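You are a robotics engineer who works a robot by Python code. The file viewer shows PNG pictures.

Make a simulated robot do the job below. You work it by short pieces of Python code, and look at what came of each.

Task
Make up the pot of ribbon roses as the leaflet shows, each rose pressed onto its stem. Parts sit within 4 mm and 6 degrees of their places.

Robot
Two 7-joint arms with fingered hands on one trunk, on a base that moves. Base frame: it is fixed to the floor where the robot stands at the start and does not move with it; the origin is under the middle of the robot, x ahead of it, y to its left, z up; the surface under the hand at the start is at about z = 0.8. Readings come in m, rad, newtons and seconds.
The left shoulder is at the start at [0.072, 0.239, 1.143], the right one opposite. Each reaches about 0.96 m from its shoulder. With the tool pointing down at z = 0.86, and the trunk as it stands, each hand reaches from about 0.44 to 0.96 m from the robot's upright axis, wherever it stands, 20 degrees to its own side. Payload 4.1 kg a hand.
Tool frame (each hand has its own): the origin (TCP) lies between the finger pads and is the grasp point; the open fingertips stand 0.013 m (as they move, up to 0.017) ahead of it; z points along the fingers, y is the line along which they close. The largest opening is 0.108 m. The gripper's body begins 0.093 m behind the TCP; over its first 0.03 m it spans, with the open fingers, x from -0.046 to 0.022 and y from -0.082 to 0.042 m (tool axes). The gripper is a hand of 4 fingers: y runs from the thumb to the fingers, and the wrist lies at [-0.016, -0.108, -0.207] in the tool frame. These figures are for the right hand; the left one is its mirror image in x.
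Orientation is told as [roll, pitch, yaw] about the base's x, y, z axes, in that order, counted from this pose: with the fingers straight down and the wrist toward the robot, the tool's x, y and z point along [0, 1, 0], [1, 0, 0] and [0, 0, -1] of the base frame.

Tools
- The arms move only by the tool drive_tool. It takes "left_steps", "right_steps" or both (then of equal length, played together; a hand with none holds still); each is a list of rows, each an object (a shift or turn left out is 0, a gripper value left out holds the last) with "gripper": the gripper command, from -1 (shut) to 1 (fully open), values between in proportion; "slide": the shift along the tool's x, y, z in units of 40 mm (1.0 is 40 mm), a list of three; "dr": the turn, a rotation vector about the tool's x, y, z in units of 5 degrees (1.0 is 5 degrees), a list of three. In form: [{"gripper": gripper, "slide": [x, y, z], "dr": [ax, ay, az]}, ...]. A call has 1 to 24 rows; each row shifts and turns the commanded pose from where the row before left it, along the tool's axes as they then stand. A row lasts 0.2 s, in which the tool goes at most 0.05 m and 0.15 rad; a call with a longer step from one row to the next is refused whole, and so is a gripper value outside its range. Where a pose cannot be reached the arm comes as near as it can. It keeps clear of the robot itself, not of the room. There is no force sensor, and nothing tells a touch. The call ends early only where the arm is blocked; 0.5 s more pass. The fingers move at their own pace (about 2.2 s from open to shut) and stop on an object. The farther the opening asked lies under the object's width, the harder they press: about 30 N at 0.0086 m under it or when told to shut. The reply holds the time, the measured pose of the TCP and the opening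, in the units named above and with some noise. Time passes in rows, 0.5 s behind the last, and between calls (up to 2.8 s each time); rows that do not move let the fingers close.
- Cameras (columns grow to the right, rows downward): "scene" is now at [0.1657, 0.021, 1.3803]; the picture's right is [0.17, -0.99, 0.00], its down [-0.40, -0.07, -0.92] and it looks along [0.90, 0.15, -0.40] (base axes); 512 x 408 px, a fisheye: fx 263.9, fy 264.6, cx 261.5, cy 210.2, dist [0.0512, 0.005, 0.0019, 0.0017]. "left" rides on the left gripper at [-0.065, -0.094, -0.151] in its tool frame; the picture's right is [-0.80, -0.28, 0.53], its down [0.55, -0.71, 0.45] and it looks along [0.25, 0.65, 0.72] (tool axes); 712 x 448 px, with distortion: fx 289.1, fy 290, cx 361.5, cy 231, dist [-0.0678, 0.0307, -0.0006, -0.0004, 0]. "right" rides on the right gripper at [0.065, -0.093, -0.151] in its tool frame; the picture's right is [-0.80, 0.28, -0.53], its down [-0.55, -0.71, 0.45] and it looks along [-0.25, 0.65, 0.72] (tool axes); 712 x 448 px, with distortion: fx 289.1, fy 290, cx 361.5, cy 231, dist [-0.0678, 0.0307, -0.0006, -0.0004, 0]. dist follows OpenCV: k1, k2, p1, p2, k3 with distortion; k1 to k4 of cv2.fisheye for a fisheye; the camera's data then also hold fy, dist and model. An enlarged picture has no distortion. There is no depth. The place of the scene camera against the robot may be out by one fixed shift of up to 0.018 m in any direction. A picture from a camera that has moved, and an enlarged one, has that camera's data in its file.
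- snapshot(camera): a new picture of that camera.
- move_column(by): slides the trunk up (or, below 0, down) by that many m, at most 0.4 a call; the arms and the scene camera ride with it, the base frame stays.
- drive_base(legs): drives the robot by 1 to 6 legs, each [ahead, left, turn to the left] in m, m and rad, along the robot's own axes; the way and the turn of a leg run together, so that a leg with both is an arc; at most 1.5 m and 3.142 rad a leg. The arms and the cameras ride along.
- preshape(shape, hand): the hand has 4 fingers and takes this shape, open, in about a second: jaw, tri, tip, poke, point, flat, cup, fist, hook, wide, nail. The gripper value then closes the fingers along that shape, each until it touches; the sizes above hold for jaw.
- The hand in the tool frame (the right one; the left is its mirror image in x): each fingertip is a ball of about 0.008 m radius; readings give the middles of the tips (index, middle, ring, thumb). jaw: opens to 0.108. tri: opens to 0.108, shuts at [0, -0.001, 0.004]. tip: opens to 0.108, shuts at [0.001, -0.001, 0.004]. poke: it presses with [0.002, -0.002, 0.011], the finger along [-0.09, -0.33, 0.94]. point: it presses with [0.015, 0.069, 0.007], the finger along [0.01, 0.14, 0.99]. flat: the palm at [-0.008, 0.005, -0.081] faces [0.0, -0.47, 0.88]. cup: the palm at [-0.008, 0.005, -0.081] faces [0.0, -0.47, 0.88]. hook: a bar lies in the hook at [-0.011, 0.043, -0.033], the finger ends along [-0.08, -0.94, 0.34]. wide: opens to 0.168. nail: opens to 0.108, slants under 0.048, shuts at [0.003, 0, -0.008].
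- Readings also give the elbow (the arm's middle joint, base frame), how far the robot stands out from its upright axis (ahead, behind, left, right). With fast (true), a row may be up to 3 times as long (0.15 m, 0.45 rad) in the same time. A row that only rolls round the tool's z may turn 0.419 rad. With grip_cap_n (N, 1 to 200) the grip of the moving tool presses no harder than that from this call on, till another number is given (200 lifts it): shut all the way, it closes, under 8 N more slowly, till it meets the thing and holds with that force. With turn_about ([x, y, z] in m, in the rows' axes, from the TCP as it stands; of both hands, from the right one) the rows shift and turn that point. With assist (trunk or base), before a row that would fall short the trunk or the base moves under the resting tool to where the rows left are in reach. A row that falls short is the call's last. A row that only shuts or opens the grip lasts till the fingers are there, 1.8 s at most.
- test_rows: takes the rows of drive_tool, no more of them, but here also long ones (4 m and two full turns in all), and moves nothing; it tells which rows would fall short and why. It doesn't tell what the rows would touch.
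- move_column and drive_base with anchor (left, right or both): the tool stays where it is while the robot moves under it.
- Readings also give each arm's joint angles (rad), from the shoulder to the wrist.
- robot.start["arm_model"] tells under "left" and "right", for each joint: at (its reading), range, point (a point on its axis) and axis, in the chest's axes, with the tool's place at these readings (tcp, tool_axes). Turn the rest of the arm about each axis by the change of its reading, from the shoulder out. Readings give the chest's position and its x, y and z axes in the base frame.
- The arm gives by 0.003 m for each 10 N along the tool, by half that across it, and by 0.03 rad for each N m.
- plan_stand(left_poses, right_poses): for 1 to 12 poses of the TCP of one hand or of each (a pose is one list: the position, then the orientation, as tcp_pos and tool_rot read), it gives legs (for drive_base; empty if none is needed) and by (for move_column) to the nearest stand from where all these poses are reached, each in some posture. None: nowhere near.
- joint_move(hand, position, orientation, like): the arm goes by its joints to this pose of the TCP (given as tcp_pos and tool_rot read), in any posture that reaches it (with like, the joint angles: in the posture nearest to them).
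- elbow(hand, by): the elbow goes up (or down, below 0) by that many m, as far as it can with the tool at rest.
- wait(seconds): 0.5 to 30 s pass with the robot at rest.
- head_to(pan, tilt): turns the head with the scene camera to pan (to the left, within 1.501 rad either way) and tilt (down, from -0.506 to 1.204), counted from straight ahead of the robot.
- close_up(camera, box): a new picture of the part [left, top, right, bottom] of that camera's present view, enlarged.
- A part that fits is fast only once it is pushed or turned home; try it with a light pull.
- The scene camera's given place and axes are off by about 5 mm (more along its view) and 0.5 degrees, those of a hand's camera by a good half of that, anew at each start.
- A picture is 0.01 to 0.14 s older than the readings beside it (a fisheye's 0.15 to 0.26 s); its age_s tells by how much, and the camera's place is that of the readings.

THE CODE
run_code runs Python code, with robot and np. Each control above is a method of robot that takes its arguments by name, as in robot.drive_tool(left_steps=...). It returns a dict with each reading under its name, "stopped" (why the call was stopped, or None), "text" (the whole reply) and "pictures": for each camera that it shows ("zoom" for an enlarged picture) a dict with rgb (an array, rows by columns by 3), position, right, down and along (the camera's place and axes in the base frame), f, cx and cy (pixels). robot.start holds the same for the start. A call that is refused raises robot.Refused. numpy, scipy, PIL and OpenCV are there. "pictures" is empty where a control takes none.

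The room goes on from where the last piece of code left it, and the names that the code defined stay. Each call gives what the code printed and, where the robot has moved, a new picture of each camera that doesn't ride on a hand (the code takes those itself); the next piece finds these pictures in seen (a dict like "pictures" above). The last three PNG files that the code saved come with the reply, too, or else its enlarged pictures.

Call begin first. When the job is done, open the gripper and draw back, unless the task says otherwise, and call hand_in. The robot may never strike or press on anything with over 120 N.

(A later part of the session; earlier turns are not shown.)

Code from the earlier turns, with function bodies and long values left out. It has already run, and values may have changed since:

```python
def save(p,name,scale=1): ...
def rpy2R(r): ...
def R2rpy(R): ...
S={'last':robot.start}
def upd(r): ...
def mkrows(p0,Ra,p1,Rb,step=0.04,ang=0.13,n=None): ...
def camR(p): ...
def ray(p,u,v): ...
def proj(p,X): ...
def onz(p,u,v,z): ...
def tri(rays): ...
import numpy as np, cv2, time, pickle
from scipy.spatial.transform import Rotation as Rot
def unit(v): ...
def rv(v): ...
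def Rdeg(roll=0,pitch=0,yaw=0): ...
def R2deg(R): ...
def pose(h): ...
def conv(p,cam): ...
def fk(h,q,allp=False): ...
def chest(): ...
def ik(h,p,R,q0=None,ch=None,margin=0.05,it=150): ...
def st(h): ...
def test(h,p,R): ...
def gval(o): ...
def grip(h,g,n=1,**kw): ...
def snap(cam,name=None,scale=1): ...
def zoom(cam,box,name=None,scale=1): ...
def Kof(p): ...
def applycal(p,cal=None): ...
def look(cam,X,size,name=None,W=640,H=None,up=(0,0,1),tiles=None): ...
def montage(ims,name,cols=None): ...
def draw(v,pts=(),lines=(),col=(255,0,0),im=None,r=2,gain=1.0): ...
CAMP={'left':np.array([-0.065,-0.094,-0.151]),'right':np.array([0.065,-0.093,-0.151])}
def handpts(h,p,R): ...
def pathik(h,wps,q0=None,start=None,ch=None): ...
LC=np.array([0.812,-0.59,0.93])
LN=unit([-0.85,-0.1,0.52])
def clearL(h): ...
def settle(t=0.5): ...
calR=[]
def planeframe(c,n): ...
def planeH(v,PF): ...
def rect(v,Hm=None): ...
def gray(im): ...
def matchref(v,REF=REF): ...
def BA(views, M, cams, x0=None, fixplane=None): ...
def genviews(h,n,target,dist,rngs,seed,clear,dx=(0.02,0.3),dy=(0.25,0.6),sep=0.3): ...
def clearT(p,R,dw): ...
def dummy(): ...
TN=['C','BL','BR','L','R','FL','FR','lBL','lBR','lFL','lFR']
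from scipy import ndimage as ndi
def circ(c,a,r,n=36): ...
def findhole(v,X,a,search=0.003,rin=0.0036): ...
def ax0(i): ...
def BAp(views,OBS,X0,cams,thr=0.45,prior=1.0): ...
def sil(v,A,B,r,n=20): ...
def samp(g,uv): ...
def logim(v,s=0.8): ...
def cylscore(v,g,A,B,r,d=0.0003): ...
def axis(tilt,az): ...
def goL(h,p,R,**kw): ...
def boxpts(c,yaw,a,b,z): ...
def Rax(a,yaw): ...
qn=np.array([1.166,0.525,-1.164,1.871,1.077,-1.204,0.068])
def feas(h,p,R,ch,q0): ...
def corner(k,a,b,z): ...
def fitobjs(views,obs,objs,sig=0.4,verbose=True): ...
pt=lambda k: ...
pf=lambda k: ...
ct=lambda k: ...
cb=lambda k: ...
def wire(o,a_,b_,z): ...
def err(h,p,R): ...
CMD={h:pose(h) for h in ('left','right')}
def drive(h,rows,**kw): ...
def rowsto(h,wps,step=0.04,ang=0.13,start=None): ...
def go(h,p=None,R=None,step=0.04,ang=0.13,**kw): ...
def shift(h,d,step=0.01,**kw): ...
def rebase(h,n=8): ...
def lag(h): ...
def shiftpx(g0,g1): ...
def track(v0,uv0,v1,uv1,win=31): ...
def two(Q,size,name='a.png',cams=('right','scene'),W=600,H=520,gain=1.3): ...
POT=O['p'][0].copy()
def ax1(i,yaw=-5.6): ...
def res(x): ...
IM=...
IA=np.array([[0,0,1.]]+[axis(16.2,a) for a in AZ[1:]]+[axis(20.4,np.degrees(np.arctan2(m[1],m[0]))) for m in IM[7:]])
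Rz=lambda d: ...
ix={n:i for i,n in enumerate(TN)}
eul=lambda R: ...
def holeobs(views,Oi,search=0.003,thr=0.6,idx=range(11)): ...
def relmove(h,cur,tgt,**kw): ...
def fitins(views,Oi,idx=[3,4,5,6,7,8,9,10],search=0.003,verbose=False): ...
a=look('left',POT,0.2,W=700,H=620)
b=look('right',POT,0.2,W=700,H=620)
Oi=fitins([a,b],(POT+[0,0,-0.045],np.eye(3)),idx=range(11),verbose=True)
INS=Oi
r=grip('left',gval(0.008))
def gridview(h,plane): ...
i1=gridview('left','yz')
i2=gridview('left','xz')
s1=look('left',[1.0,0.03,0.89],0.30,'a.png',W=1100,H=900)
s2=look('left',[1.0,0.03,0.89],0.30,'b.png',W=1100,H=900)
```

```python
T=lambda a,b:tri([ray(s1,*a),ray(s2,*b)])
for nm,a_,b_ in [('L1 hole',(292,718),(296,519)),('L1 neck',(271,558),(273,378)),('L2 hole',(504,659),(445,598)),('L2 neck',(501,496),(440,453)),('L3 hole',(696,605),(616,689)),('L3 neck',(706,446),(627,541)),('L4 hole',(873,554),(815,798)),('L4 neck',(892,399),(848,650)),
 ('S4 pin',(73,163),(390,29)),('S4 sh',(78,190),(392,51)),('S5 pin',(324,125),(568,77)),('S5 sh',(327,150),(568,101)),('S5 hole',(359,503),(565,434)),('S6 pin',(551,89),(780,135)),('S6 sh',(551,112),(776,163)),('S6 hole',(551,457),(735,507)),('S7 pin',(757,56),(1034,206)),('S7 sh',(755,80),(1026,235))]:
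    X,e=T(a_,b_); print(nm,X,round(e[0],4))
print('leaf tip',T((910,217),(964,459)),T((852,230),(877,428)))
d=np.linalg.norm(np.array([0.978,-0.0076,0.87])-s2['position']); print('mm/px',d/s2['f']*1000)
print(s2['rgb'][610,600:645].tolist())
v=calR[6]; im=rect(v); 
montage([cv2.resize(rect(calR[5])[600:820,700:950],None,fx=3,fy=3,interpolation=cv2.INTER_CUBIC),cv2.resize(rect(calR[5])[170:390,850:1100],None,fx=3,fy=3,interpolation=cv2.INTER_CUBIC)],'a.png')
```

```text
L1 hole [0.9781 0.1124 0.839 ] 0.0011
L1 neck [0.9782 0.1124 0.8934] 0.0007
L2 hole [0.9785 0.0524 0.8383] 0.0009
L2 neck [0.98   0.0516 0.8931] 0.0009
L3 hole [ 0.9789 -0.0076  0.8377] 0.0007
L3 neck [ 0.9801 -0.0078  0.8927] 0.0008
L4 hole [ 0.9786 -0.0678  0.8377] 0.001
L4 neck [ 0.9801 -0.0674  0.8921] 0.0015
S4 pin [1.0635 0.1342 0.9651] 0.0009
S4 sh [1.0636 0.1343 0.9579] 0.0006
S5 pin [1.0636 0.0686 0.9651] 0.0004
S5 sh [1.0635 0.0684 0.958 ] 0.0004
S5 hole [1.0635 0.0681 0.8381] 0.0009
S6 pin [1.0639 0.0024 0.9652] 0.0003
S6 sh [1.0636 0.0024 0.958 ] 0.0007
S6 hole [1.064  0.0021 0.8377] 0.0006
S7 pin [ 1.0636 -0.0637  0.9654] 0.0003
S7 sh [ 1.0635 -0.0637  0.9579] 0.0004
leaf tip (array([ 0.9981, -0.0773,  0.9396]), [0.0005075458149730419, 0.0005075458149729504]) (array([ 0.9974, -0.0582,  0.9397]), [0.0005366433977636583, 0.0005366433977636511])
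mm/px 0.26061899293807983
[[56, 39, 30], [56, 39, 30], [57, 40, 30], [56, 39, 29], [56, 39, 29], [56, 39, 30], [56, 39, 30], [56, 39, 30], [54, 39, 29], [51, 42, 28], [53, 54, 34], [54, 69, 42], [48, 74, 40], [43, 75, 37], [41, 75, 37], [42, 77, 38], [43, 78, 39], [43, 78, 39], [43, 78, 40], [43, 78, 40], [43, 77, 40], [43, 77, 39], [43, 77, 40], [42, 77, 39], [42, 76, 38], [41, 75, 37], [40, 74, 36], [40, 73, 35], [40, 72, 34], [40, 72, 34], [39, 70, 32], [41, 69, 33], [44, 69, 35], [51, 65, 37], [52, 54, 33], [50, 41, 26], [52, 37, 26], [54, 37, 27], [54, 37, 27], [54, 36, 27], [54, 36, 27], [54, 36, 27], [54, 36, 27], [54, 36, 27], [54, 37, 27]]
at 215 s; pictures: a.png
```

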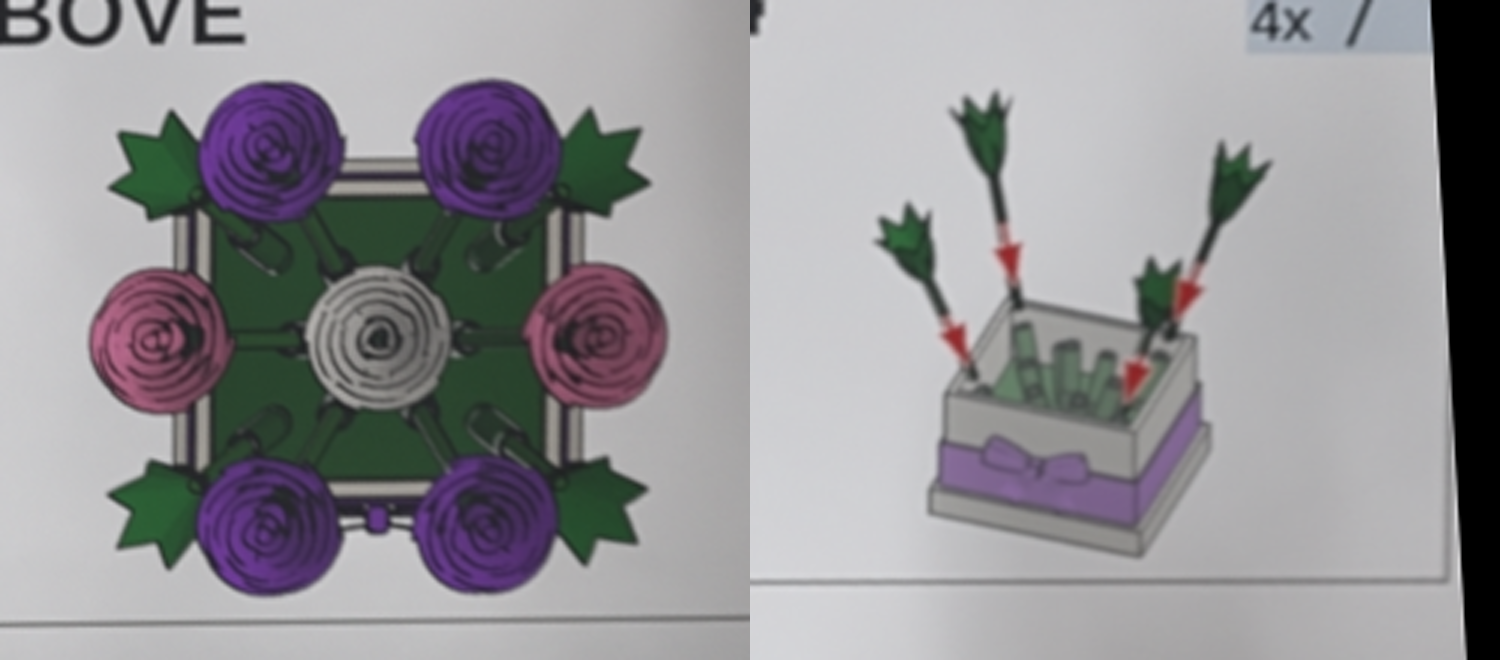

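```python
lib=r'''
def Qa(a):
    a=unit(a); w=np.cross([0,0,1],a); s=np.linalg.norm(w)
    return rv(w/s*np.arcsin(s)) if s>1e-9 else np.eye(3)
def Rside(a,psi,e,h='left',idxdown=True):
    e=np.radians(e); z=np.array([np.cos(e),0,-np.sin(e)]); x=np.array([np.sin(e),0,np.cos(e)])*(1 if (h=='left')==idxdown else -1)
    return Qa(a)@Rz(psi)@np.array([x,np.cross(z,x),z]).T
def handsph(h,op=8):
    d=(op-8)/2
    ch=[[(-9,12+d,4,8),(-10,21+d*.9,-10,9),(-11,31+d*.6,-36,10),(-12,33,-88,11)],[(9,12+d,4,8),(9,24+d*.9,-10,9),(9,40+d*.6,-33,10),(8,36,-85,11)],
        [(28,28,-80,10),(28,26,-40,10),(28,-3,-43,9),(28,-7,-61,8)],[(0,-12-d,3,8.5),(1,-24-d*.9,-17,10),(0,-37-d*.6,-52,13),(-6,-32,-100,17)],
        [(-5,22,-95,18),(0,-55,-135,26),(16,-85,-170,42),(16,-108,-207,45)],[(32,22,-95,18),(30,-55,-135,26)],[(-70,-100,-160,27),(-20,-95,-175,12)]]
    out=[];tag=[]
    for k,c in enumerate(ch):
        c=np.array(c,float)
        for a,b in zip(c[:-1],c[1:]):
            n=int(np.linalg.norm(a[:3]-b[:3])/(0.5*a[3]))+2
            for t in np.linspace(0,1,n): out.append(a+(b-a)*t); tag.append(k)
    out=np.array(out)/1000
    if h=='right': out[:,0]*=-1
    return out
def rodsph(A,B,r0,r1=None,ds=0.004):
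    r1=r0 if r1 is None else r1; n=int(np.linalg.norm(np.array(B)-A)/ds)+2; t=np.linspace(0,1,n)[:,None]
    return np.c_[A+(np.array(B)-A)*t,r0+(r1-r0)*t]
def leafsph(B,a):
    out=[rodsph(B,B+a*0.082,0.003),rodsph(B+a*0.082,B+a*0.115,0.004,0.014)]
    for c in circ(B+a*0.128,a,0.018,12)[:-1]: out.append(np.r_[c,0.004][None])
    return np.concatenate(out)
def stemsph(B,a): return rodsph(B,B+a*0.152,0.003)
def mouth(n): i=ix[n]; return INS[0]+INS[1]@IM[i],INS[1]@IA[i]
def potsph():
    c=boxpts(POT,0,0.102,0.119,POT[2]-0.003); out=[rodsph(a,b,0.003) for a,b in zip(c[:-1],c[1:])]
    for n in TN:
        m,a=mouth(n); out.append(rodsph(m-a*0.03,m-a*0.004,0.0065))
    return np.concatenate(out)
LEAF=[np.array([0.9785,y,0.811]) for y in (0.1124,0.0524,-0.0076,-0.0678)]
STEM=[np.array([1.0636,y,0.811]) for y in (0.3335,0.267,0.2008,0.1343,0.0683,0.0022,-0.0638)]
UP=np.array([0,0,1.])
def clearance(h,p,R,obst,op=8):
    H=handsph(h,op); P=p+H[:,:3]@R.T
    d=np.linalg.norm(P[:,None]-obst[None,:,:3],axis=2)-H[:,3:4]-obst[None,:,3]
    lf=(P-LC)@LN; ly=P[:,1]+0.375; dl=np.maximum(np.maximum(np.maximum(lf,ly),P[:,2]-1.065),P[:,0]-0.93)-H[:,3]
    return min(d.min(),(P[:,2]-H[:,3]).min()-0.815,dl.min(),(1.15-P[:,0]-H[:,3]).min())
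'''
open('lib5.py','w').write(lib); exec(lib)
p=snap('scene'); print([(n,onz(p,*u,0.845)) for n,u in [('pk',(199,219)),('pu',(221,219)),('gr',(243,219)),('pu',(266,219)),('pu',(206,240)),('pk',(230,240)),('pu',(254,240))]])
ROSE=[onz(p,*u,0.845) for u in [(199,219),(221,219),(243,219),(266,219),(206,240),(230,240),(254,240)]]
rosesph=np.array([[r[0],r[1],0.835,0.025] for r in ROSE])
psis=list(range(90,-151,-15)); print(psis)
def feasq(h,p,R,ch=None):
    for q0 in ([1.093,0.721,-0.806,0.915,1.808,-1.452,-1.36],qn):
        q,e=ik(h,p,R,q0,ch,margin=0.1,it=50)
        if e<1e-3: return q
    return None
def chart(name,B,a,hgt,e,obst,h='left',idxdown=True,ch=None,op=20):
    s=''
    for ps in psis:
        R=Rside(a,ps,e,h,idxdown); p=B+a*hgt-R[:,2]*0.003; c=clearance(h,p,R,obst,op)*1000
        s+=('%4d'%min(c,99) if feasq(h,p,R,ch) is not None else '   .')
    print('%-6s'%name,s)
print('      ',''.join('%4d'%x for x in psis))
for idn in (True,False):
  print('index down',idn)
  for k in (0,3):
    ob=np.concatenate([rosesph]+[leafsph(LEAF[j],UP) for j in range(4) if j!=k]+[stemsph(s,UP) for s in STEM]); chart('leaf%d'%k,LEAF[k],UP,0.066,22,ob,idxdown=idn)
  for k in (0,3,6):
    ob=np.concatenate([rosesph]+[stemsph(STEM[j],UP) for j in range(7) if j!=k]); chart('stem%d'%k,STEM[k],UP,0.127,22,ob,idxdown=idn)
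  for n in TN[7:]:
    m,a=mouth(n); chart(n,m-a*0.035,a,0.066,22,potsph(),idxdown=idn)
  ob=np.concatenate([potsph()]+[leafsph(mouth(n)[0]-mouth(n)[1]*0.035,mouth(n)[1]) for n in TN[7:]])
  for n in TN[:7]:
    m,a=mouth(n); chart(n,m-a*0.035,a,0.127,22,ob,idxdown=idn)
dummy()
```

```text
[('pk', array([0.8893, 0.1451, 0.845 ])), ('pu', array([0.8897, 0.0793, 0.845 ])), ('gr', array([0.89  , 0.0149, 0.845 ])), ('pu', array([ 0.8902, -0.0518,  0.845 ])), ('pu', array([0.8121, 0.1127, 0.845 ])), ('pk', array([0.8131, 0.0464, 0.845 ])), ('pu', array([ 0.8136, -0.0188,  0.845 ]))]
[90, 75, 60, 45, 30, 15, 0, -15, -30, -45, -60, -75, -90, -105, -120, -135, -150]
         90  75  60  45  30  15   0 -15 -30 -45 -60 -75 -90-105-120-135-150
index down True
leaf0   -17 -16 -20 -16  -7   3  15  23  28  24   .   .   .   .   .   .   .
leaf3     .  31  31  31  22  -1  -9   0  -2 -12 -30   .   .   .   .   .   .
stem0     6   3 -11  -6   1  11  23  31   .   .   .   .   .   .   .   .   .
stem3     6   3 -11  -6   0  10  22  19   6   .   .   .   .   .   .   .   .
stem6     .   .  47  43  39  35  27  18   6  -8   .   .   .   .   .   .   .
lBL       7   8   9  10  12  14  14  13  12  11   9   0  -6   .   .   .   .
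lBR       .   .   .   .   4   5   6   7   8   9  10  12  14   .   .   .   .
lFL       .   .  12  11  12   5  -3  -7  -6  -1   7   7   6   4   .   .   .
lFR       .   .   .   .   .   6   5   4   3   2   4   5   6   7   8   .   .
C         .   .   .  24  17  15  18  23  25  31  22  16  16  19  26   .   .
BL        .   7   8   7   3   0  -4 -11  -8  -8 -11 -11  -3   0   .   .   .
BR        .   .   . -16  -9  -9  -8  -4  -1   1   6  11  15  11   .   .   .
L         6   3  -4  -9 -10  -7  -1   3  -8 -10  -9 -10  -4  -9   .   .   .
R         .   .   .   .   0   3  -9  -9  -9 -10  -2   1   6   3  -4   .   .
FL        .   .   .   3  -1  -7 -11  -8 -10 -13  -7   1  -4 -11 -15 -16   .
FR        .   .   .   . -17 -13  -8  -9  -6  -2   1   5  10   7   8   7   .
index down False
leaf0     .   .   . -12   1  12   9   8  14  21  31  34  31  16   .   .   .
leaf3     .   .   .   .   .   7   8  10  -2 -11 -15  -5 -16 -36   .   .   .
stem0     .   .   .  -8   6  19  28  36  40  43  48  43   .   .   .   .   .
stem3     .   .   .   .   6  19  27  15   1  -8  -6  -3  -6   .   .   .   .
stem6     .   .   .   .   .   .  26  14   1  -8  -6  -3  -7   .   .   .   .
lBL       .   .   .   .   .   7   7   6   4   3   3   5   6   7   8   9  10
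lBR       .   .   .   .   .   .   .   .   .  10   9   8   7   5   4   3   3
lFL       .   .   .   .   .   .   .   6   7   8   9  11  13  13  12  11  12
lFR       .   .   .   .   .   .   .   .   .  11  11  12  11   9  10   8   8
C         .   .   .   .   .   .   .   .   1   7   5  11   5   1   4   4   9
BL        .   .   .   .   .  -4  -7   . -12 -18 -11  -9 -11 -10  -8 -12  -9
BR        .   .   .   .   .   .   .   .   .   7   1  -8  -1   0   1  -2  -5
L         .   .   .   .  -9 -20 -21 -20 -12  -7 -10 -11  -7  -8  -8 -21 -20
R         .   .   .   .   .   .   .   .   . -10  -4   3   8   2  -7  -8  -9
FL        .   .   .   .   .   .   .   . -15 -11 -10 -11  -8 -12  -9  -9  -9
FR        .   .   .   .   .   .   .   .   0   3  -6  -3  -1   6   6   1  -1
at 215 s; pictures: z.png
```

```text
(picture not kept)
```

```python
lib=r'''
def fitrod(v,A,B,r=0.003,search=0.008,n=60,green=True):
    """find a rod near the segment A-B in view v. returns shifted A,B (sideways only) and score"""
    A=np.array(A,float);B=np.array(B,float); ax=unit(B-A); s=unit(np.cross(ax,A-v['position']))
    ds=0.0001; m=int((search+r+0.001)/ds); off=np.arange(-m,m+1)*ds; t=np.linspace(0,1,n)
    P=A+(B-A)*t[:,None,None]+off[None,:,None]*s; uv=proj(v,P.reshape(-1,3)).reshape(n,-1,2).astype(np.float32)
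    im=cv2.remap(cv2.GaussianBlur(v['rgb'].astype(np.float32),(0,0),0.7),uv[...,0],uv[...,1],cv2.INTER_LINEAR); L=np.log(im+8)
    k=int(round(r/ds)); d=max(3,int(1.5*np.linalg.norm(A-v['position'])/min(v['f'],1700)/ds))
    E=np.linalg.norm(np.roll(L,-d,1)-np.roll(L,d,1),axis=2); E=np.tanh(1.5*E)
    G=np.clip((L[...,1]-np.maximum(L[...,0],L[...,2]))/0.25,0,1)
    Gi=ndi.uniform_filter1d(G,2*k-2*d,1)
    Sx=np.sqrt(np.roll(E,k,1)*np.roll(E,-k,1)+1e-4)*(Gi if green else 1)
    if green: Sx=Sx+0.5*(Gi-0.5*(np.roll(G,k+d,1)+np.roll(G,-k-d,1)))*Gi
    ms=int(search/ds); best=(-9,0,0); o=np.arange(-ms,ms+1)
    def sc(oa,ob): return ndi.map_coordinates(Sx,[np.broadcast_to(np.arange(n),(len(oa),n)),m+oa[:,None]+(ob-oa)[:,None]*t],order=1).mean(1)
    g=np.array(np.meshgrid(o[::2],o[::2])).reshape(2,-1).astype(float); q=sc(*g); b=g[:,q.argmax()]
    f=np.arange(-2,2.1,0.25); g=b[:,None]+np.array(np.meshgrid(f,f)).reshape(2,-1); q=sc(*g); b=g[:,q.argmax()]
    return A+s*b[0]*ds,B+s*b[1]*ds,float(q.max()),s
def rod3(views,A,B,r=0.003,search=0.008,segs=None,verbose=True,prior=0.01):
    """triangulate rod axis from several views; returns points on axis near A and B"""
    A=np.array(A,float);B=np.array(B,float); ax=unit(B-A); rows=[];w=[]
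    for j,v in enumerate(views):
        t0,t1=segs[j] if segs else (0,1)
        a,b,q,s=fitrod(v,A+(B-A)*t0,A+(B-A)*t1,r,search); nrm=unit(np.cross(a-v['position'],b-v['position']))
        if verbose: print('  ',v['cam'],'score %.2f'%q,'off %.1f %.1f'%((a-(A+(B-A)*t0))@s*1e3,(b-(A+(B-A)*t1))@s*1e3))
        if q>0.3: rows.append((nrm,nrm@v['position'],1/(0.0003 if v['cam']!='scene' else 0.0006)))
    out=[]
    for X in (A,B):
        M=[n*w for n,d,w in rows]+list(np.eye(3)/prior)+[ax*1e4]; y=[(d-n@X)*w for n,d,w in rows]+[0]*4
        out.append(X+np.linalg.lstsq(np.array(M),np.array(y),rcond=None)[0])
    return out
def tips(h='left'):
    p,R=pose(h); return p+np.array(S['last'][h+'_fingertips'])@R.T
def sidepose(B,a,hgt,psi,e,h='left',idxdown=True):
    R=Rside(a,psi,e,h,idxdown); return B+a*hgt-R[:,2]*0.003,R
def pathclear(h,wps,obst,op=20,start=None):
    p,R=start if start is not None else CMD[h]; c=[]
    for p1,R1 in wps:
        p1=np.array(p1,float); w=Rot.from_matrix(R.T@R1).as_rotvec(); n=int(max(np.linalg.norm(p1-p)/0.01,np.linalg.norm(w)/0.05))+1
        c.append(round(min(clearance(h,p+(p1-p)*i/n,R@rv(w*i/n),obst,op) for i in range(1,n+1))*1000)); p,R=p1,R1
    return c
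def testpath(h,wps):
    rows=rowsto(h,wps,step=0.1,ang=0.3); tx=robot.test_rows(**{h+'_steps':rows})['text']
    ok=tx.startswith('every')
    if not ok: print(tx[:330])
    return ok
def gopath(h,wps,step=0.04,ang=0.13):
    if not testpath(h,wps): raise RuntimeError('not in reach')
    r=drive(h,rowsto(h,wps,step,ang))
    if r['stopped']: raise RuntimeError(r['stopped'])
    return r
'''
open('lib6.py','w').write(lib); exec(lib)
onTrayL=[0,1,2,3]; onTrayS=list(range(7)); placedL={}; placedS={}
def obst(skipL=None,skipS=None):
    o=[rosesph,potsph()]+[leafsph(LEAF[j],UP) for j in onTrayL if j!=skipL]+[stemsph(STEM[j],UP) for j in onTrayS if j!=skipS]
    o+=[leafsph(mouth(n)[0]-mouth(n)[1]*0.035,mouth(n)[1]) for n in placedL]+[stemsph(mouth(n)[0]-mouth(n)[1]*0.035,mouth(n)[1]) for n in placedS]
    return np.concatenate(o)
pg,Rg=sidepose(LEAF[0],UP,0.064,-30,20)
wps=[([0.82,0.20,1.08],Rdeg(0,0,-40)),([0.86,0.19,1.04],Rg),(pg-Rg[:,2]*0.06+[0,0,0.02],Rg),(pg-Rg[:,2]*0.035,Rg)]
print(pathclear('left',wps+[(pg,Rg)],obst(0),28))
grip('left',gval(0.026)); gopath('left',wps); print(rebase('left',1)); go('left',*wps[-1]); settle(); st('left'); print(lag('left'),S['last']['left_fingertips'])
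a=look('left',LEAF[0]+[0,0,0.064],0.13,W=650,H=600); b=look('scene',LEAF[0]+[0,0,0.064],0.16,W=650,H=600)
A,B=rod3([a,b],LEAF[0]+[0,0,0.032],LEAF[0]+[0,0,0.078]); print(A,B)
montage([draw(v,tips(),[[A,B]],gain=1.3) for v in (a,b)],'a.png')
```

```text
[109, 168, 46, 27, 23]
[-0.0015 -0.0011  0.0018  0.0001 -0.0038  0.0034]
left p [0.948  0.1303 0.8895] rpy [  69.9    -0.06 -120.26] open 0.025 q [0.981, 1.021, -1.557, 1.477, 0.358, 0.55, -0.543] t 223.7
[0.4 0.1 1.5] [[-0.0103, 0.02, 0.0037], [0.0103, 0.0196, 0.0039], [0.0269, -0.0076, -0.0599], [0.0012, -0.021, 0.0034]]
   left score 0.83 off -1.0 -0.3
   scene score 0.31 off -2.3 0.0
[0.9788 0.1101 0.843 ] [0.9782 0.1123 0.889 ]
at 224 s; pictures: scene, a.png
```

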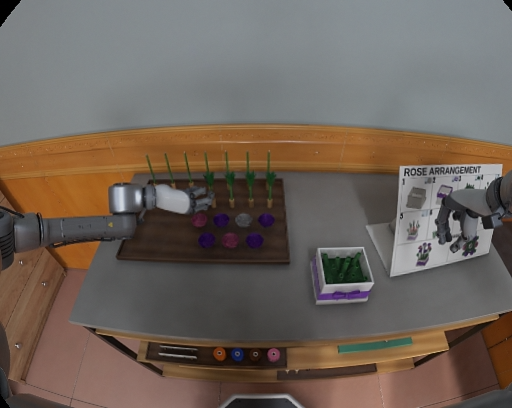

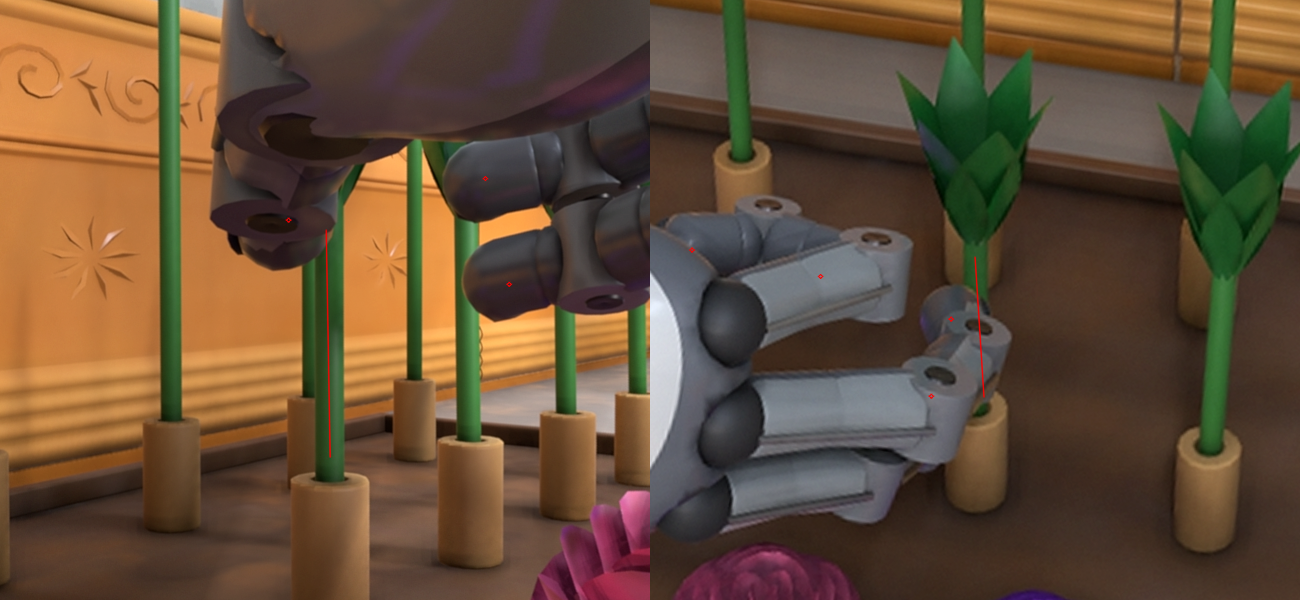

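```python
rebase('left',2); go('left',pg,Rg,step=0.012); print(lag('left'))
a0=look('left',LEAF[0]+[0,0,0.064],0.12,W=500,H=600)
r=grip('left',-1,n=4,grip_cap_n=8); print(r['left_opening'],r['left_fingertips'],lag('left'))
a=look('left',LEAF[0]+[0,0,0.064],0.12,W=500,H=600); b=look('scene',LEAF[0]+[0,0,0.064],0.12,W=500,H=600)
montage([draw(v,tips(),[[LEAF[0],LEAF[0]+[0,0,0.082]]],gain=1.3) for v in (a0,a,b)],'a.png')
```

```text
[ 0.5  1.6 -1. ]
0.0018 [[-0.0103, 0.0077, 0.004], [0.0103, 0.0058, 0.0047], [0.0271, -0.0072, -0.0702], [-0.0014, -0.0094, 0.0026]] [0.9 2.  0.3]
at 227 s; pictures: scene, a.png
```

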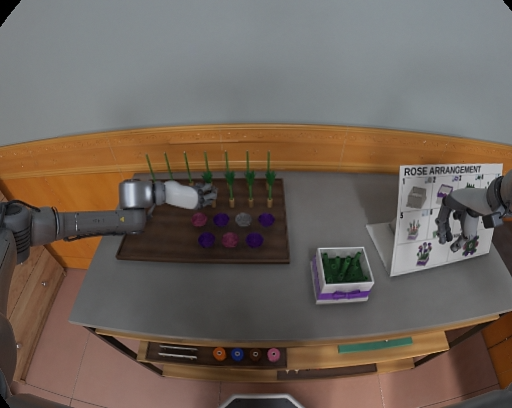

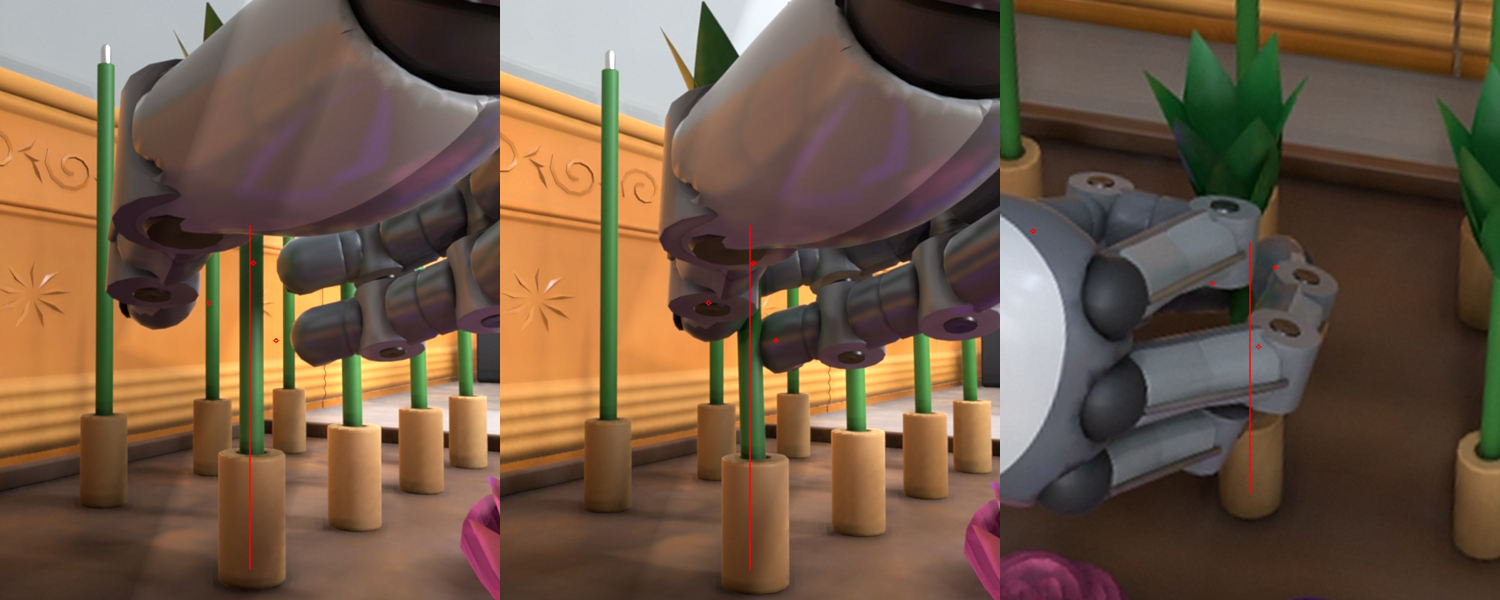

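```python
shift('left',[0,0,0.045],step=0.006); settle(); print(S['last']['left_opening'],S['last']['left_fingertips'],lag('left'))
X=LEAF[0]+[0,0,0.045]
a=look('left',X+[0,0,0.04],0.12,W=600,H=700); b=look('scene',X+[0,0,0.06],0.14,W=600,H=700)
montage([draw(v,[X],[[X,X+[0,0,0.082]]],gain=1.3) for v in (a,b)],'a.png')
```

```text
0.0029 [[-0.0103, 0.0077, 0.004], [0.0087, 0.0059, 0.0049], [0.0267, -0.0045, -0.0709], [-0.001, -0.0086, 0.0029]] [ 0.9  1.  -0.1]
at 230 s; pictures: scene, a.png
```

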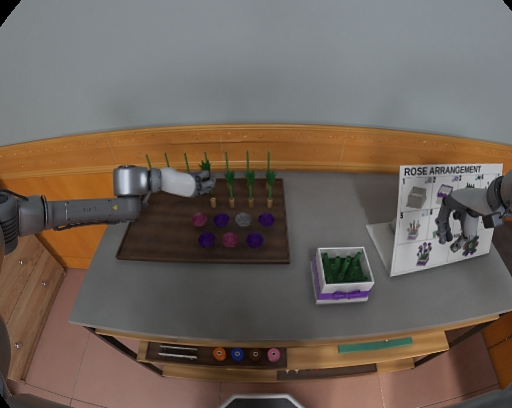

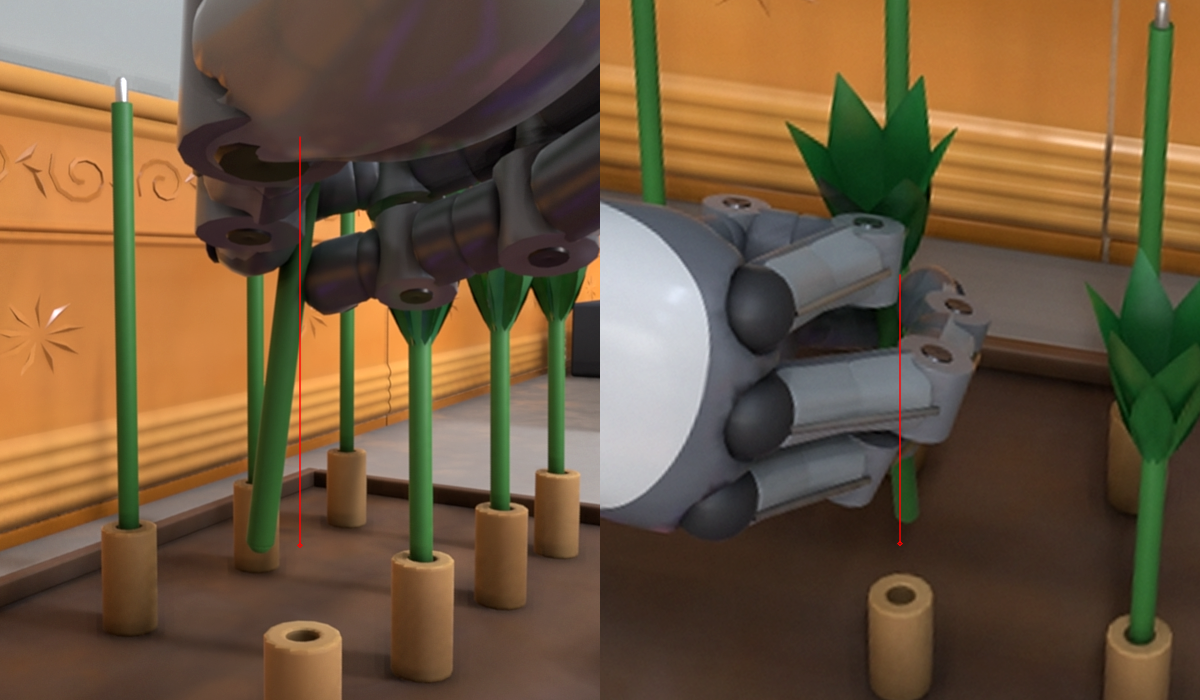

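```python
A0=tri([ray(a,260,545),ray(b,907-600,514)]); print(A0)
A0=A0[0]; B0=pose('left')[0]+pose('left')[1]@[0,-0.001,0.003]; ax=unit(B0-A0); print(ax,np.linalg.norm(B0-A0))
for i in range(3):
    a=look('left',X+[0,0,0.04],0.12,W=600,H=700); a_,b_,q,s=fitrod(a,A0+ax*0.004,A0+ax*0.045); p,R=pose('left')
    print(S['last']['time'],q,(a_-A0)@s*1000,(b_-A0)@s*1000,S['last']['left_fingertips']); settle(3)
save(a,'a.png',0.6)
```

```text
(array([0.9885, 0.113 , 0.8554]), [0.0010645455403845067, 0.0010645455403846295])
[-0.1328  0.0201  0.9909] 0.06502507411265632
229.6 1.031116247177124 -1.1000000000000218 -1.4500000000000737 [[-0.0103, 0.0077, 0.004], [0.0087, 0.0059, 0.0049], [0.0267, -0.0045, -0.0709], [-0.001, -0.0086, 0.0029]]
232.6 0.9909549355506897 0.6749999999999603 -0.8500000000000428 [[-0.0091, 0.0075, 0.0047], [0.0098, 0.0064, 0.0054], [0.0267, -0.0045, -0.0709], [-0.0003, -0.0089, 0.0028]]
235.6 1.006374478340149 1.4250000000000036 -0.35000000000005616 [[-0.0099, 0.0074, 0.0053], [0.0102, 0.0053, 0.0046], [0.0267, -0.0045, -0.0709], [-0.001, -0.0095, 0.003]]
at 239 s; pictures: scene, a.png
```

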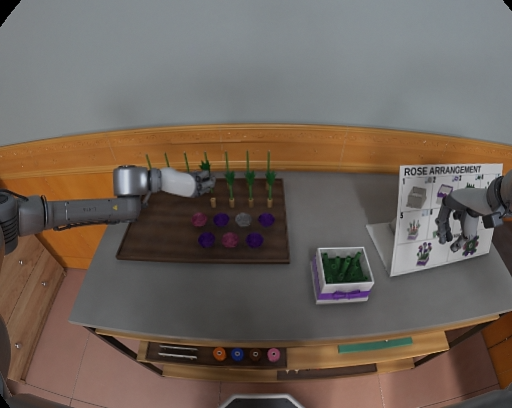

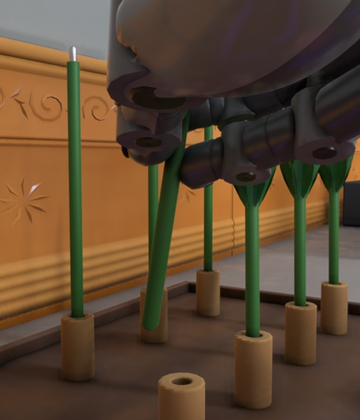

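```python
p,R=pose('left'); At=R.T@(A0-p); axt=R.T@ax
def creep():
    p,R=pose('left'); A=p+R@At; ax=R@axt
    a=look('left',A+ax*0.04,0.12,W=600,H=700); a_,b_,q,s=fitrod(a,A+ax*0.004,A+ax*0.045,search=0.012)
    print(S['last']['time'],round(q,2),((a_-A)@s*1000).round(2),((b_-A)@s*1000).round(2),S['last']['left_fingertips']); return a
creep()
drive('left',[{'gripper':-1}],grip_cap_n=3); creep()
shift('left',[-0.05,0.02,0.06],step=0.02); creep()
settle(2); a=creep()
save(a,'a.png',0.6)
```

```text
238.6 1.01 1.35 -0.5 [[-0.0099, 0.0074, 0.0053], [0.0089, 0.0047, 0.0039], [0.0267, -0.0045, -0.0709], [-0.0011, -0.0091, 0.0034]]
239.3 1.04 2.02 -0.2 [[-0.0101, 0.0079, 0.0055], [0.0091, 0.0062, 0.0057], [0.0269, -0.005, -0.0701], [-0.0012, -0.0089, 0.0025]]
240.8 1.23 0.35 -1.52 [[-0.0085, 0.0079, 0.0044], [0.0097, 0.0061, 0.0056], [0.0272, -0.0062, -0.0661], [-0.0012, -0.0089, 0.0025]]
242.8 1.23 -0.27 -2.07 [[-0.0094, 0.0077, 0.0029], [0.0097, 0.0061, 0.0056], [0.0272, -0.0062, -0.0661], [-0.0012, -0.0089, 0.0025]]
at 243 s; pictures: scene, a.png
```

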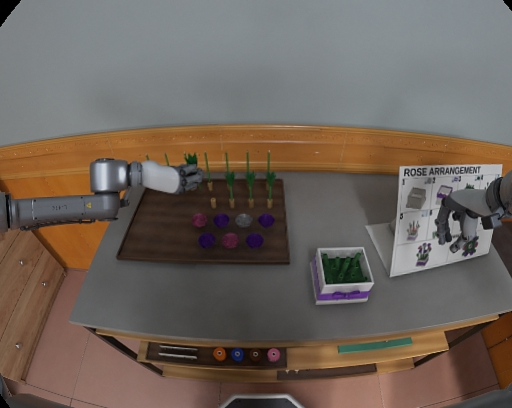

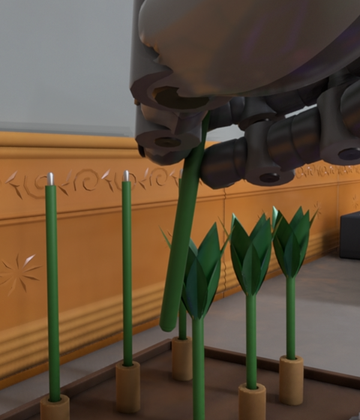

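```python
lib=r'''
def findtip(v,A,B,r=0.003,search=0.008):
    """A is near the rounded free end, B further along the rod. returns the end point along the axis"""
    ax=unit(B-A); s=unit(np.cross(ax,A-v['position'])); w=np.cross(s,ax); los=unit(A-v['position']); dn=-unit(ax-(ax@los)*los)
    L=np.log(cv2.GaussianBlur(v['rgb'].astype(np.float32),(0,0),0.8)+8); t=np.arange(-search,search,0.0001); th=np.radians(np.linspace(-70,70,15))
    dirs=np.outer(np.sin(th),s)+np.outer(np.cos(th),dn); C=A+ax*r+t[:,None]*ax
    def I(rr):
        uv=proj(v,(C[:,None]+dirs*rr).reshape(-1,3)); return np.stack([samp(L[...,k],uv) for k in range(3)],1).reshape(len(t),-1,3)
    i,o=I(r-0.0006),I(r+0.0005); G=np.clip((i[...,1]-np.maximum(i[...,0],i[...,2]))/0.2,0,1)
    q=(np.tanh(1.5*np.linalg.norm(i-o,axis=2))*G).mean(1); k=q.argmax()
    return A+ax*t[k],float(q[k])
def occl(cam,X,sph):
    d=X-cam; L=np.linalg.norm(d); d=d/L; t=np.clip((sph[:,:3]-cam)@d,0.03,L-0.012)
    return (np.linalg.norm(sph[:,:3]-cam-t[:,None]*d,axis=1)-sph[:,3]).min()
def handw(h,p,R,op=8):
    H=handsph(h,op); return np.c_[p+H[:,:3]@R.T,H[:,3]]
def armsph(h,q):
    c,Rc=chest(); P,Rt,pts,axs=fk(h,q,True); pts=c+pts@Rc.T
    return np.concatenate([rodsph(pts[3],pts[5],0.06,0.05,0.02),rodsph(pts[5],pts[6],0.05,0.05,0.02),rodsph(pts[2],pts[3],0.065,0.065,0.02)])
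def gap(a,b): return (np.linalg.norm(a[:,None,:3]-b[None,:,:3],axis=2)-a[:,3:4]-b[None,:,3]).min()
CAMR={'right':np.array([[-0.80,0.28,-0.53],[-0.55,-0.71,0.45],[-0.25,0.65,0.72]]).T,'left':np.array([[-0.80,-0.28,0.53],[0.55,-0.71,0.45],[0.25,0.65,0.72]]).T}
def inview(h,p,R,X,mg=0.0):
    d=CAMR[h].T@(R.T@(X-p)-CAMP[h]); return d[2]>0 and abs(d[0]/d[2])<1.2-mg and abs(d[1]/d[2])<0.76-mg
def observer(Xs,axis_,los0,lposes,n=2500,seed=0,el=(20,55),dist=(0.22,0.36),verbose=True,ob=None):
    """right-hand pose that sees the points Xs at right angles (about axis_) to los0"""
    rg=np.random.default_rng(seed); X=np.array(Xs[0]); ob=obst() if ob is None else ob
    LS=np.concatenate([handw('left',p,R,16) for p,R in lposes]); ql,e=ik('left',*lposes[0]); LA=np.concatenate([LS,armsph('left',ql)]); LS0=np.concatenate([handw('left',*lposes[0]),armsph('left',ql)])
    pr=lambda d:unit(d-(d@axis_)*axis_); C=[]
    for i in range(n):
        az=rg.uniform(-20,110); e=rg.uniform(*el); D=rg.uniform(*dist); los=axis(90+e,az); cam=X-los*D
        sn=np.linalg.norm(np.cross(pr(los),pr(los0)))
        if sn<0.6 or min(occl(cam,x,LS0) for x in Xs)<0.008: continue
        R=Rdeg(rg.uniform(-50,50),rg.uniform(-60,20),rg.uniform(-60,60)); p=cam-R@CAMP['right']
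        if not all(inview('right',p,R,x,0.12) for x in Xs): continue
        Hs=handw('right',p,R)
        if min(occl(cam,x,Hs[Hs[:,3]<0.0265]) for x in Xs)<0.02: continue
        oc=min(occl(cam,x,ob) for x in Xs)
        C.append((sn-1.2*D+min(oc,0.004)*60-0.15*np.linalg.norm(p-CMD['right'][0])-0.05*Rot.from_matrix(R.T@CMD['right'][1]).magnitude(),p,R,az,e,D,sn,oc))
    C.sort(key=lambda c:-c[0])
    for sc,p,R,az,e,D,sn,oc in C[:80]:
        if clearance('right',p,R,ob)<0.035: continue
        w,q,tr=pathik('right',[(p,R)],start=CMD['right'])
        if w>1e-3 or q[6]<-2.85: continue
        if gap(np.concatenate([handw('right',p,R),armsph('right',q)]),LA)<0.035: continue
        if min(pathclear('right',[(p,R)],ob,8))<25: continue
        if not testpath('right',[(p,R)]): continue
        if verbose: print('observer',p,R2deg(R).round(),'az %.0f el %.0f D %.2f sin %.2f occl %.3f'%(az,e,D,sn,oc))
        return p,R
    print('no observer',len(C)); return None
def heldpose(tip_t,ax_t,tip,a,psi):
    """tool pose that puts the held rod (tip_t, ax_t in the tool frame) at tip along a, tool z heading psi"""
    u=unit(np.array([0,0,1.])-ax_t[2]*ax_t); Ft=np.array([u,np.cross(ax_t,u),ax_t]).T
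    R=Qa(a)@Rz(psi)@Ft.T; return tip-R@tip_t,R
'''
open('lib7.py','w').write(lib); exec(lib)
p,R=pose('left'); A=p+R@At; ax=R@axt
a=look('left',A+ax*0.03,0.12,W=600,H=600); b=look('scene',A+ax*0.04,0.14,W=600,H=600); c=look('right',A+ax*0.04,0.14,W=600,H=600)
A1,B1=rod3([a,c],A+ax*0.003,A+ax*0.045); ax=unit(B1-A1); tp,q=findtip(a,A1-ax*0.003,B1); print(tp,q,ax)
montage([draw(v,[tp],[[tp,tp+ax*0.082]],gain=1.3) for v in (a,b,c)],'a.png')
```

```text
left score 1.24 off -0.2 -2.1
   right score 0.00 off -8.2 -8.2
[0.942  0.132  0.9133] 0.9663964509963989 [-0.1697 -0.0042  0.9855]
at 243 s; pictures: a.png
```

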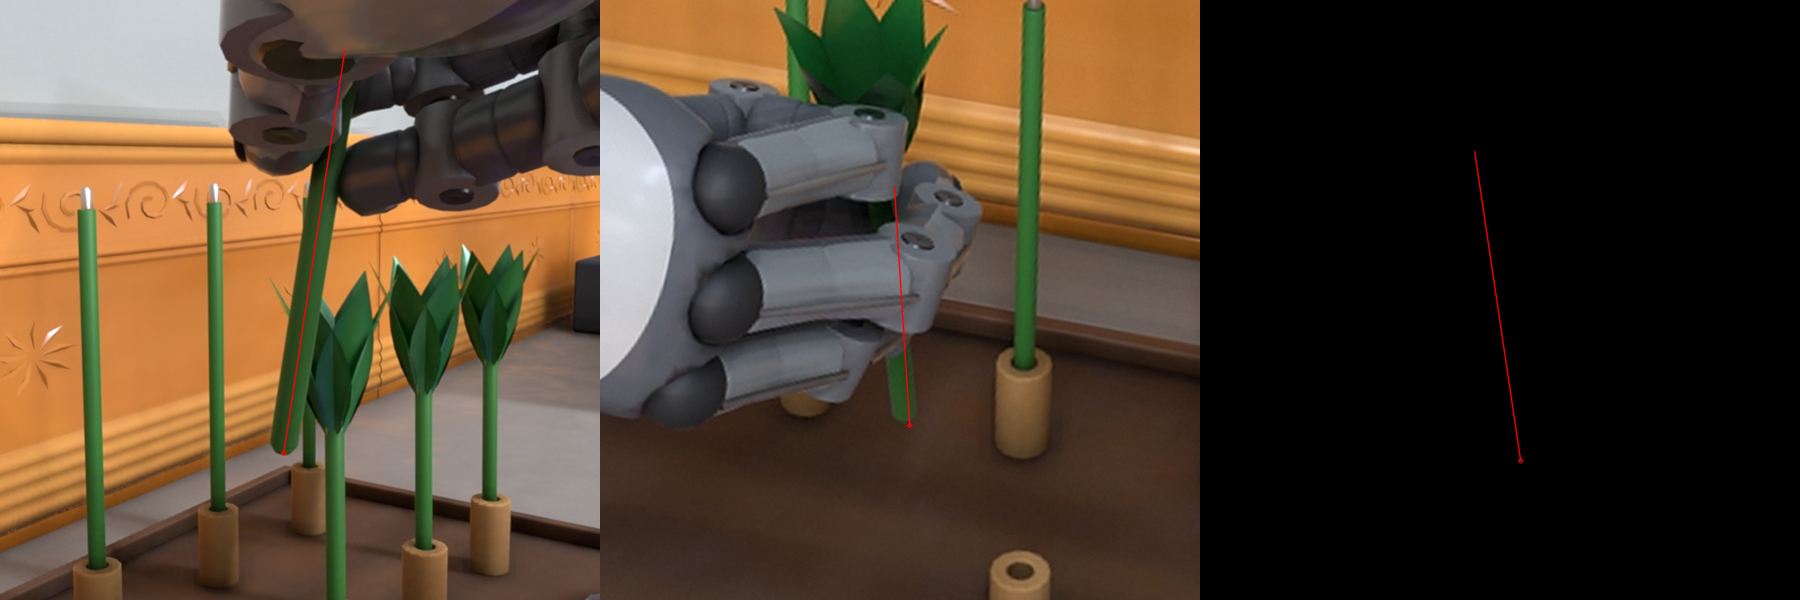

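```python
At=R.T@(tp-p); axt=R.T@ax; print(At,axt)
m,am=mouth('lBR'); psi=-51
pre=heldpose(At,axt,m+am*0.015,am,psi); fin=heldpose(At,axt,m-am*0.035,am,psi); hi=heldpose(At,axt,m+am*0.05,am,psi)
onTrayL=[1,2,3]
wps=[([0.82,0.10,1.04],CMD['left'][1]),(hi[0]+[-0.03,0.06,0.04],hi[1]),hi,pre]
print(pathclear('left',wps+[fin],obst(),16),testpath('left',wps+[fin]))
cam=pre[0]+pre[1]@CAMP['left']; print(cam)
t0=time.time(); OB=observer([m,m+am*0.03],am,unit(m-cam),[pre,fin,hi]); print(time.time()-t0)
gopath('right',[OB]); gopath('left',wps); print(rebase('left',1)); go('left',*pre); settle()
a=look('left',m+am*0.01,0.12,W=700,H=700); b=look('right',m+am*0.01,0.12,W=700,H=700)
p,R=pose('left'); A=p+R@At; ax=R@axt
montage([draw(v,[A],[[A,A+ax*0.05],circ(m,am,0.0035),circ(m,am,0.00575)],gain=1.3) for v in (a,b)],'a.png')
```

```text
[-0.0601 -0.0045  0.034 ] [ 0.8753  0.089  -0.4753]
[73, 92, 44, 38, 13] True
[ 0.728  -0.1316  1.0237]
observer [ 0.6664 -0.4084  0.8836] [  5. -10.  -2.] az 20 el 35 D 0.25 sin 1.00 occl 0.008
4.05742883682251
[ 0.0043  0.0027  0.001  -0.     -0.0015  0.0016]
at 250 s; pictures: scene, a.png
```

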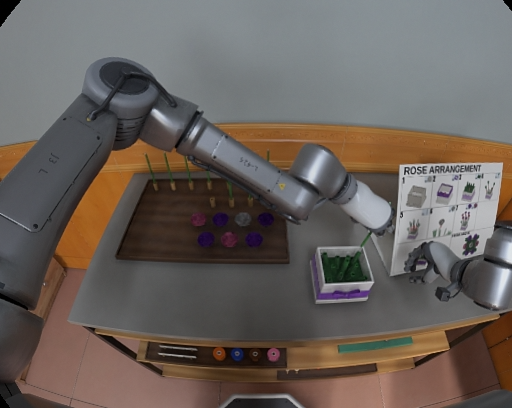

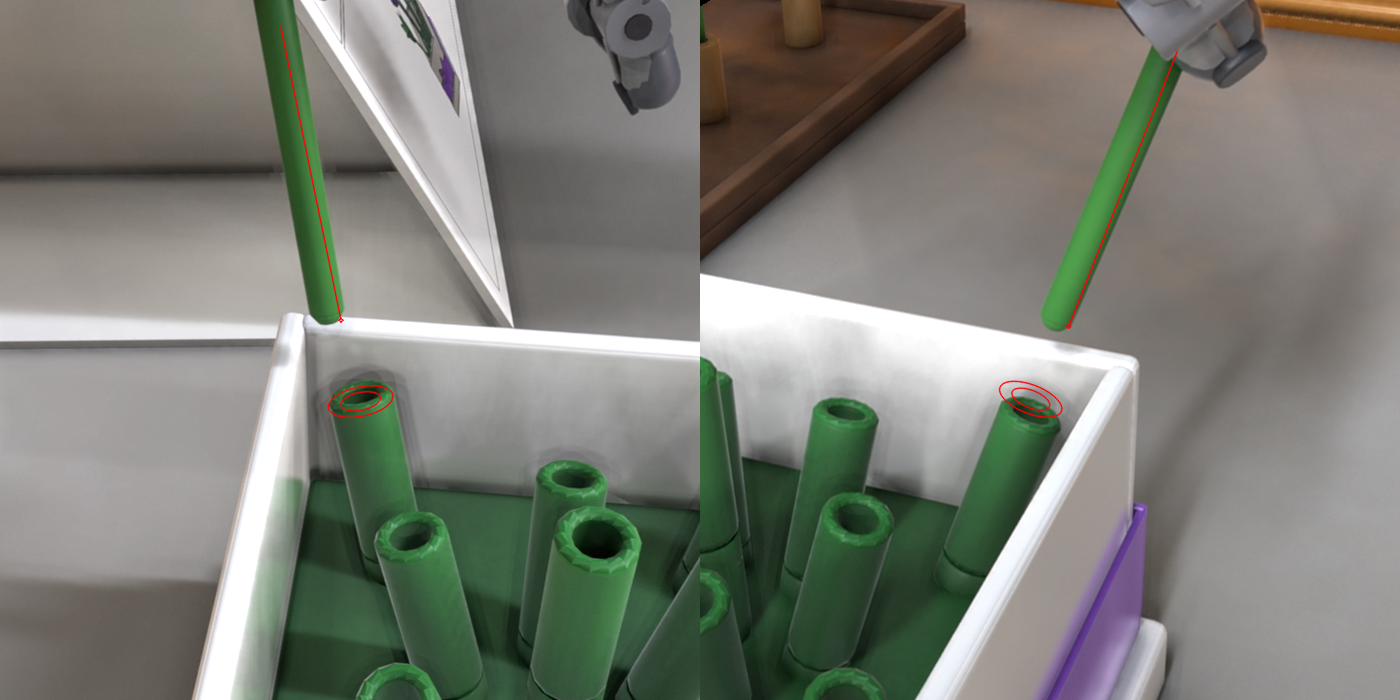

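```python
lib=r'''
def aim(v,X,uv):
    """turn the virtual camera a little so that X falls on uv"""
    o,d=ray(v,*uv); t=unit(X-o); w=np.cross(d,t); Q=rv(w); q=dict(v)
    q['right'],q['down'],q['along']=(Q@camR(v)).T; return q
def findmouth(v,m,am,search=0.0035):
    """dark hole + lighter ring + tube sides"""
    L=np.log(cv2.GaussianBlur(v['rgb'].astype(np.float32),(0,0),0.7)+8); g=L[...,1]
    c=proj(v,m)[0]; sc_=v['f']/np.linalg.norm(m-v['position'])
    ci=proj(v,circ(m,am,0.0028,24)[:-1]); co=proj(v,circ(m,am,0.0042,24)[:-1])
    A,B=m-am*0.001,m-am*0.012
    si=np.concatenate([proj(v,x) for x in sil(v,A,B,0.0053,6)]); so=np.concatenate([proj(v,x) for x in sil(v,A,B,0.0062,6)])
    I=lambda g,P,D: ndi.map_coordinates(g,[(P[None,:,1]+D[:,1:2]),(P[None,:,0]+D[:,0:1])],order=1,mode='nearest')
    def sc(D):
        h=np.tanh((I(g,co,D)-I(g,ci,D))*3).mean(1)
        e=np.tanh(2*np.sqrt(sum((I(L[...,k],so,D)-I(L[...,k],si,D))**2 for k in range(3)))).mean(1)
        return h+0.5*e,h
    s=search*sc_; t=np.arange(-s,s+1,1.0); D=np.array(np.meshgrid(t,t)).reshape(2,-1).T; b=D[sc(D)[0].argmax()]
    t=np.arange(-1.5,1.6,0.15); D=b+np.array(np.meshgrid(t,t)).reshape(2,-1).T; k,h=sc(D); j=k.argmax()
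    return c+D[j],float(k[j]),D[j]/sc_*1000
HELD={}
def measure(n,cams=('left','right'),seg=0.045,size=0.11,show=True,search=0.006,W=640,name='a.png',ahead=0.012,reg=None,tipfit=True,t0=0.004,verbose=True):
    m,am=mouth(n); p,R=pose('left'); A=p+R@HELD['tip']; ax=R@HELD['ax']; V=[]
    for cm in cams:
        v=look(cm,m+am*ahead,size,W=W,H=W)
        if reg is not None and cm in reg: v=aim(v,m,proj(v,m)[0]+reg[cm]*v['f']/np.linalg.norm(m-v['position'])/1000); q=0; d=reg[cm]
        else: uv,q,d=findmouth(v,m,am); v=aim(v,m,uv)
        if verbose: print('  ',cm,'mouth score %.2f'%q,d.round(1))
        V.append(v); HELD['reg_'+cm]=d
    A1,B1=rod3(V,A+ax*t0,A+ax*seg,search=search,verbose=verbose,prior=0.003); ax=unit(B1-A1); tp=A1-ax*t0
    if tipfit:
        T=[findtip(v,tp,B1,search=0.005) for v in V]; w=np.array([q**3*np.linalg.norm(np.cross(ax,v['along']))**2 for (t,q),v in zip(T,V)])
        if verbose: print('   tip',[(round((t-tp)@ax*1000,1),round(q,2)) for t,q in T])
        tp=(np.array([t for t,q in T])*w[:,None]).sum(0)/w.sum()
    h=(tp-m)@am; lat=(tp-m)-h*am; ang=np.degrees(np.cross(am,ax))
    print('tip above mouth %.1f mm, sideways'%(h*1000),(lat*1000).round(2),'|%.2f|'%(np.linalg.norm(lat)*1000),'tilt',ang.round(1))
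    HELD.update(tip=R.T@(tp-p),ax=R.T@ax,w=(tp,ax),h=h,lat=lat,ang=np.linalg.norm(ang))
    HELD['ims']=[draw(v,[tp],[circ(m,am,0.0035),[m,m-am*0.03]],im=draw(v,[],list(sil(v,tp+ax*0.003,tp+ax*seg,0.003,2)),col=(0,128,255),gain=1.25)) for v in V]
    if show: montage(HELD['ims'],name)
    return V
def align(n,h,rot=True,gain=1.0,**kw):
    """move so that the measured rod's end comes to h above the mouth, on the tube's axis"""
    m,am=mouth(n); tp,ax=HELD['w']; p,R=CMD['left']; Q=rv(np.cross(ax,am)) if rot else np.eye(3)
    tgt=m+am*h+(1-gain)*HELD['lat']
    return go('left',tgt+Q@(p-tp),Q@R,step=kw.pop('step',0.005),ang=0.04,**kw)
'''
open('lib8.py','w').write(lib); exec(lib)
HELD.update(tip=At,ax=axt)
measure('lBR'); align('lBR',0.004); settle(); measure('lBR');
```

```text
left mouth score 1.17 [ 0.3 -1. ]
   right mouth score 1.24 [-0.1  2.7]
   left score 1.31 off 2.4 1.0
   right score 1.26 off 3.3 2.0
   tip [(np.float64(0.2), 0.98), (np.float64(0.1), 0.83)]
tip above mouth 15.3 mm, sideways [2.55 2.28 0.09] |3.42| tilt [ 2.  -1.5 -0.9]
   left mouth score 1.02 [ 0.7 -1.6]
   right mouth score 1.29 [-0.1  2.6]
   left score 1.25 off 1.0 1.1
   right score 1.25 off 0.3 0.0
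   tip [(np.float64(-4.1), 0.72), (np.float64(-0.3), 0.88)]
tip above mouth 1.5 mm, sideways [-2.23  0.07  0.54] |2.30| tilt [0.4 0.5 0.1]
at 252 s; pictures: scene, a.png
```

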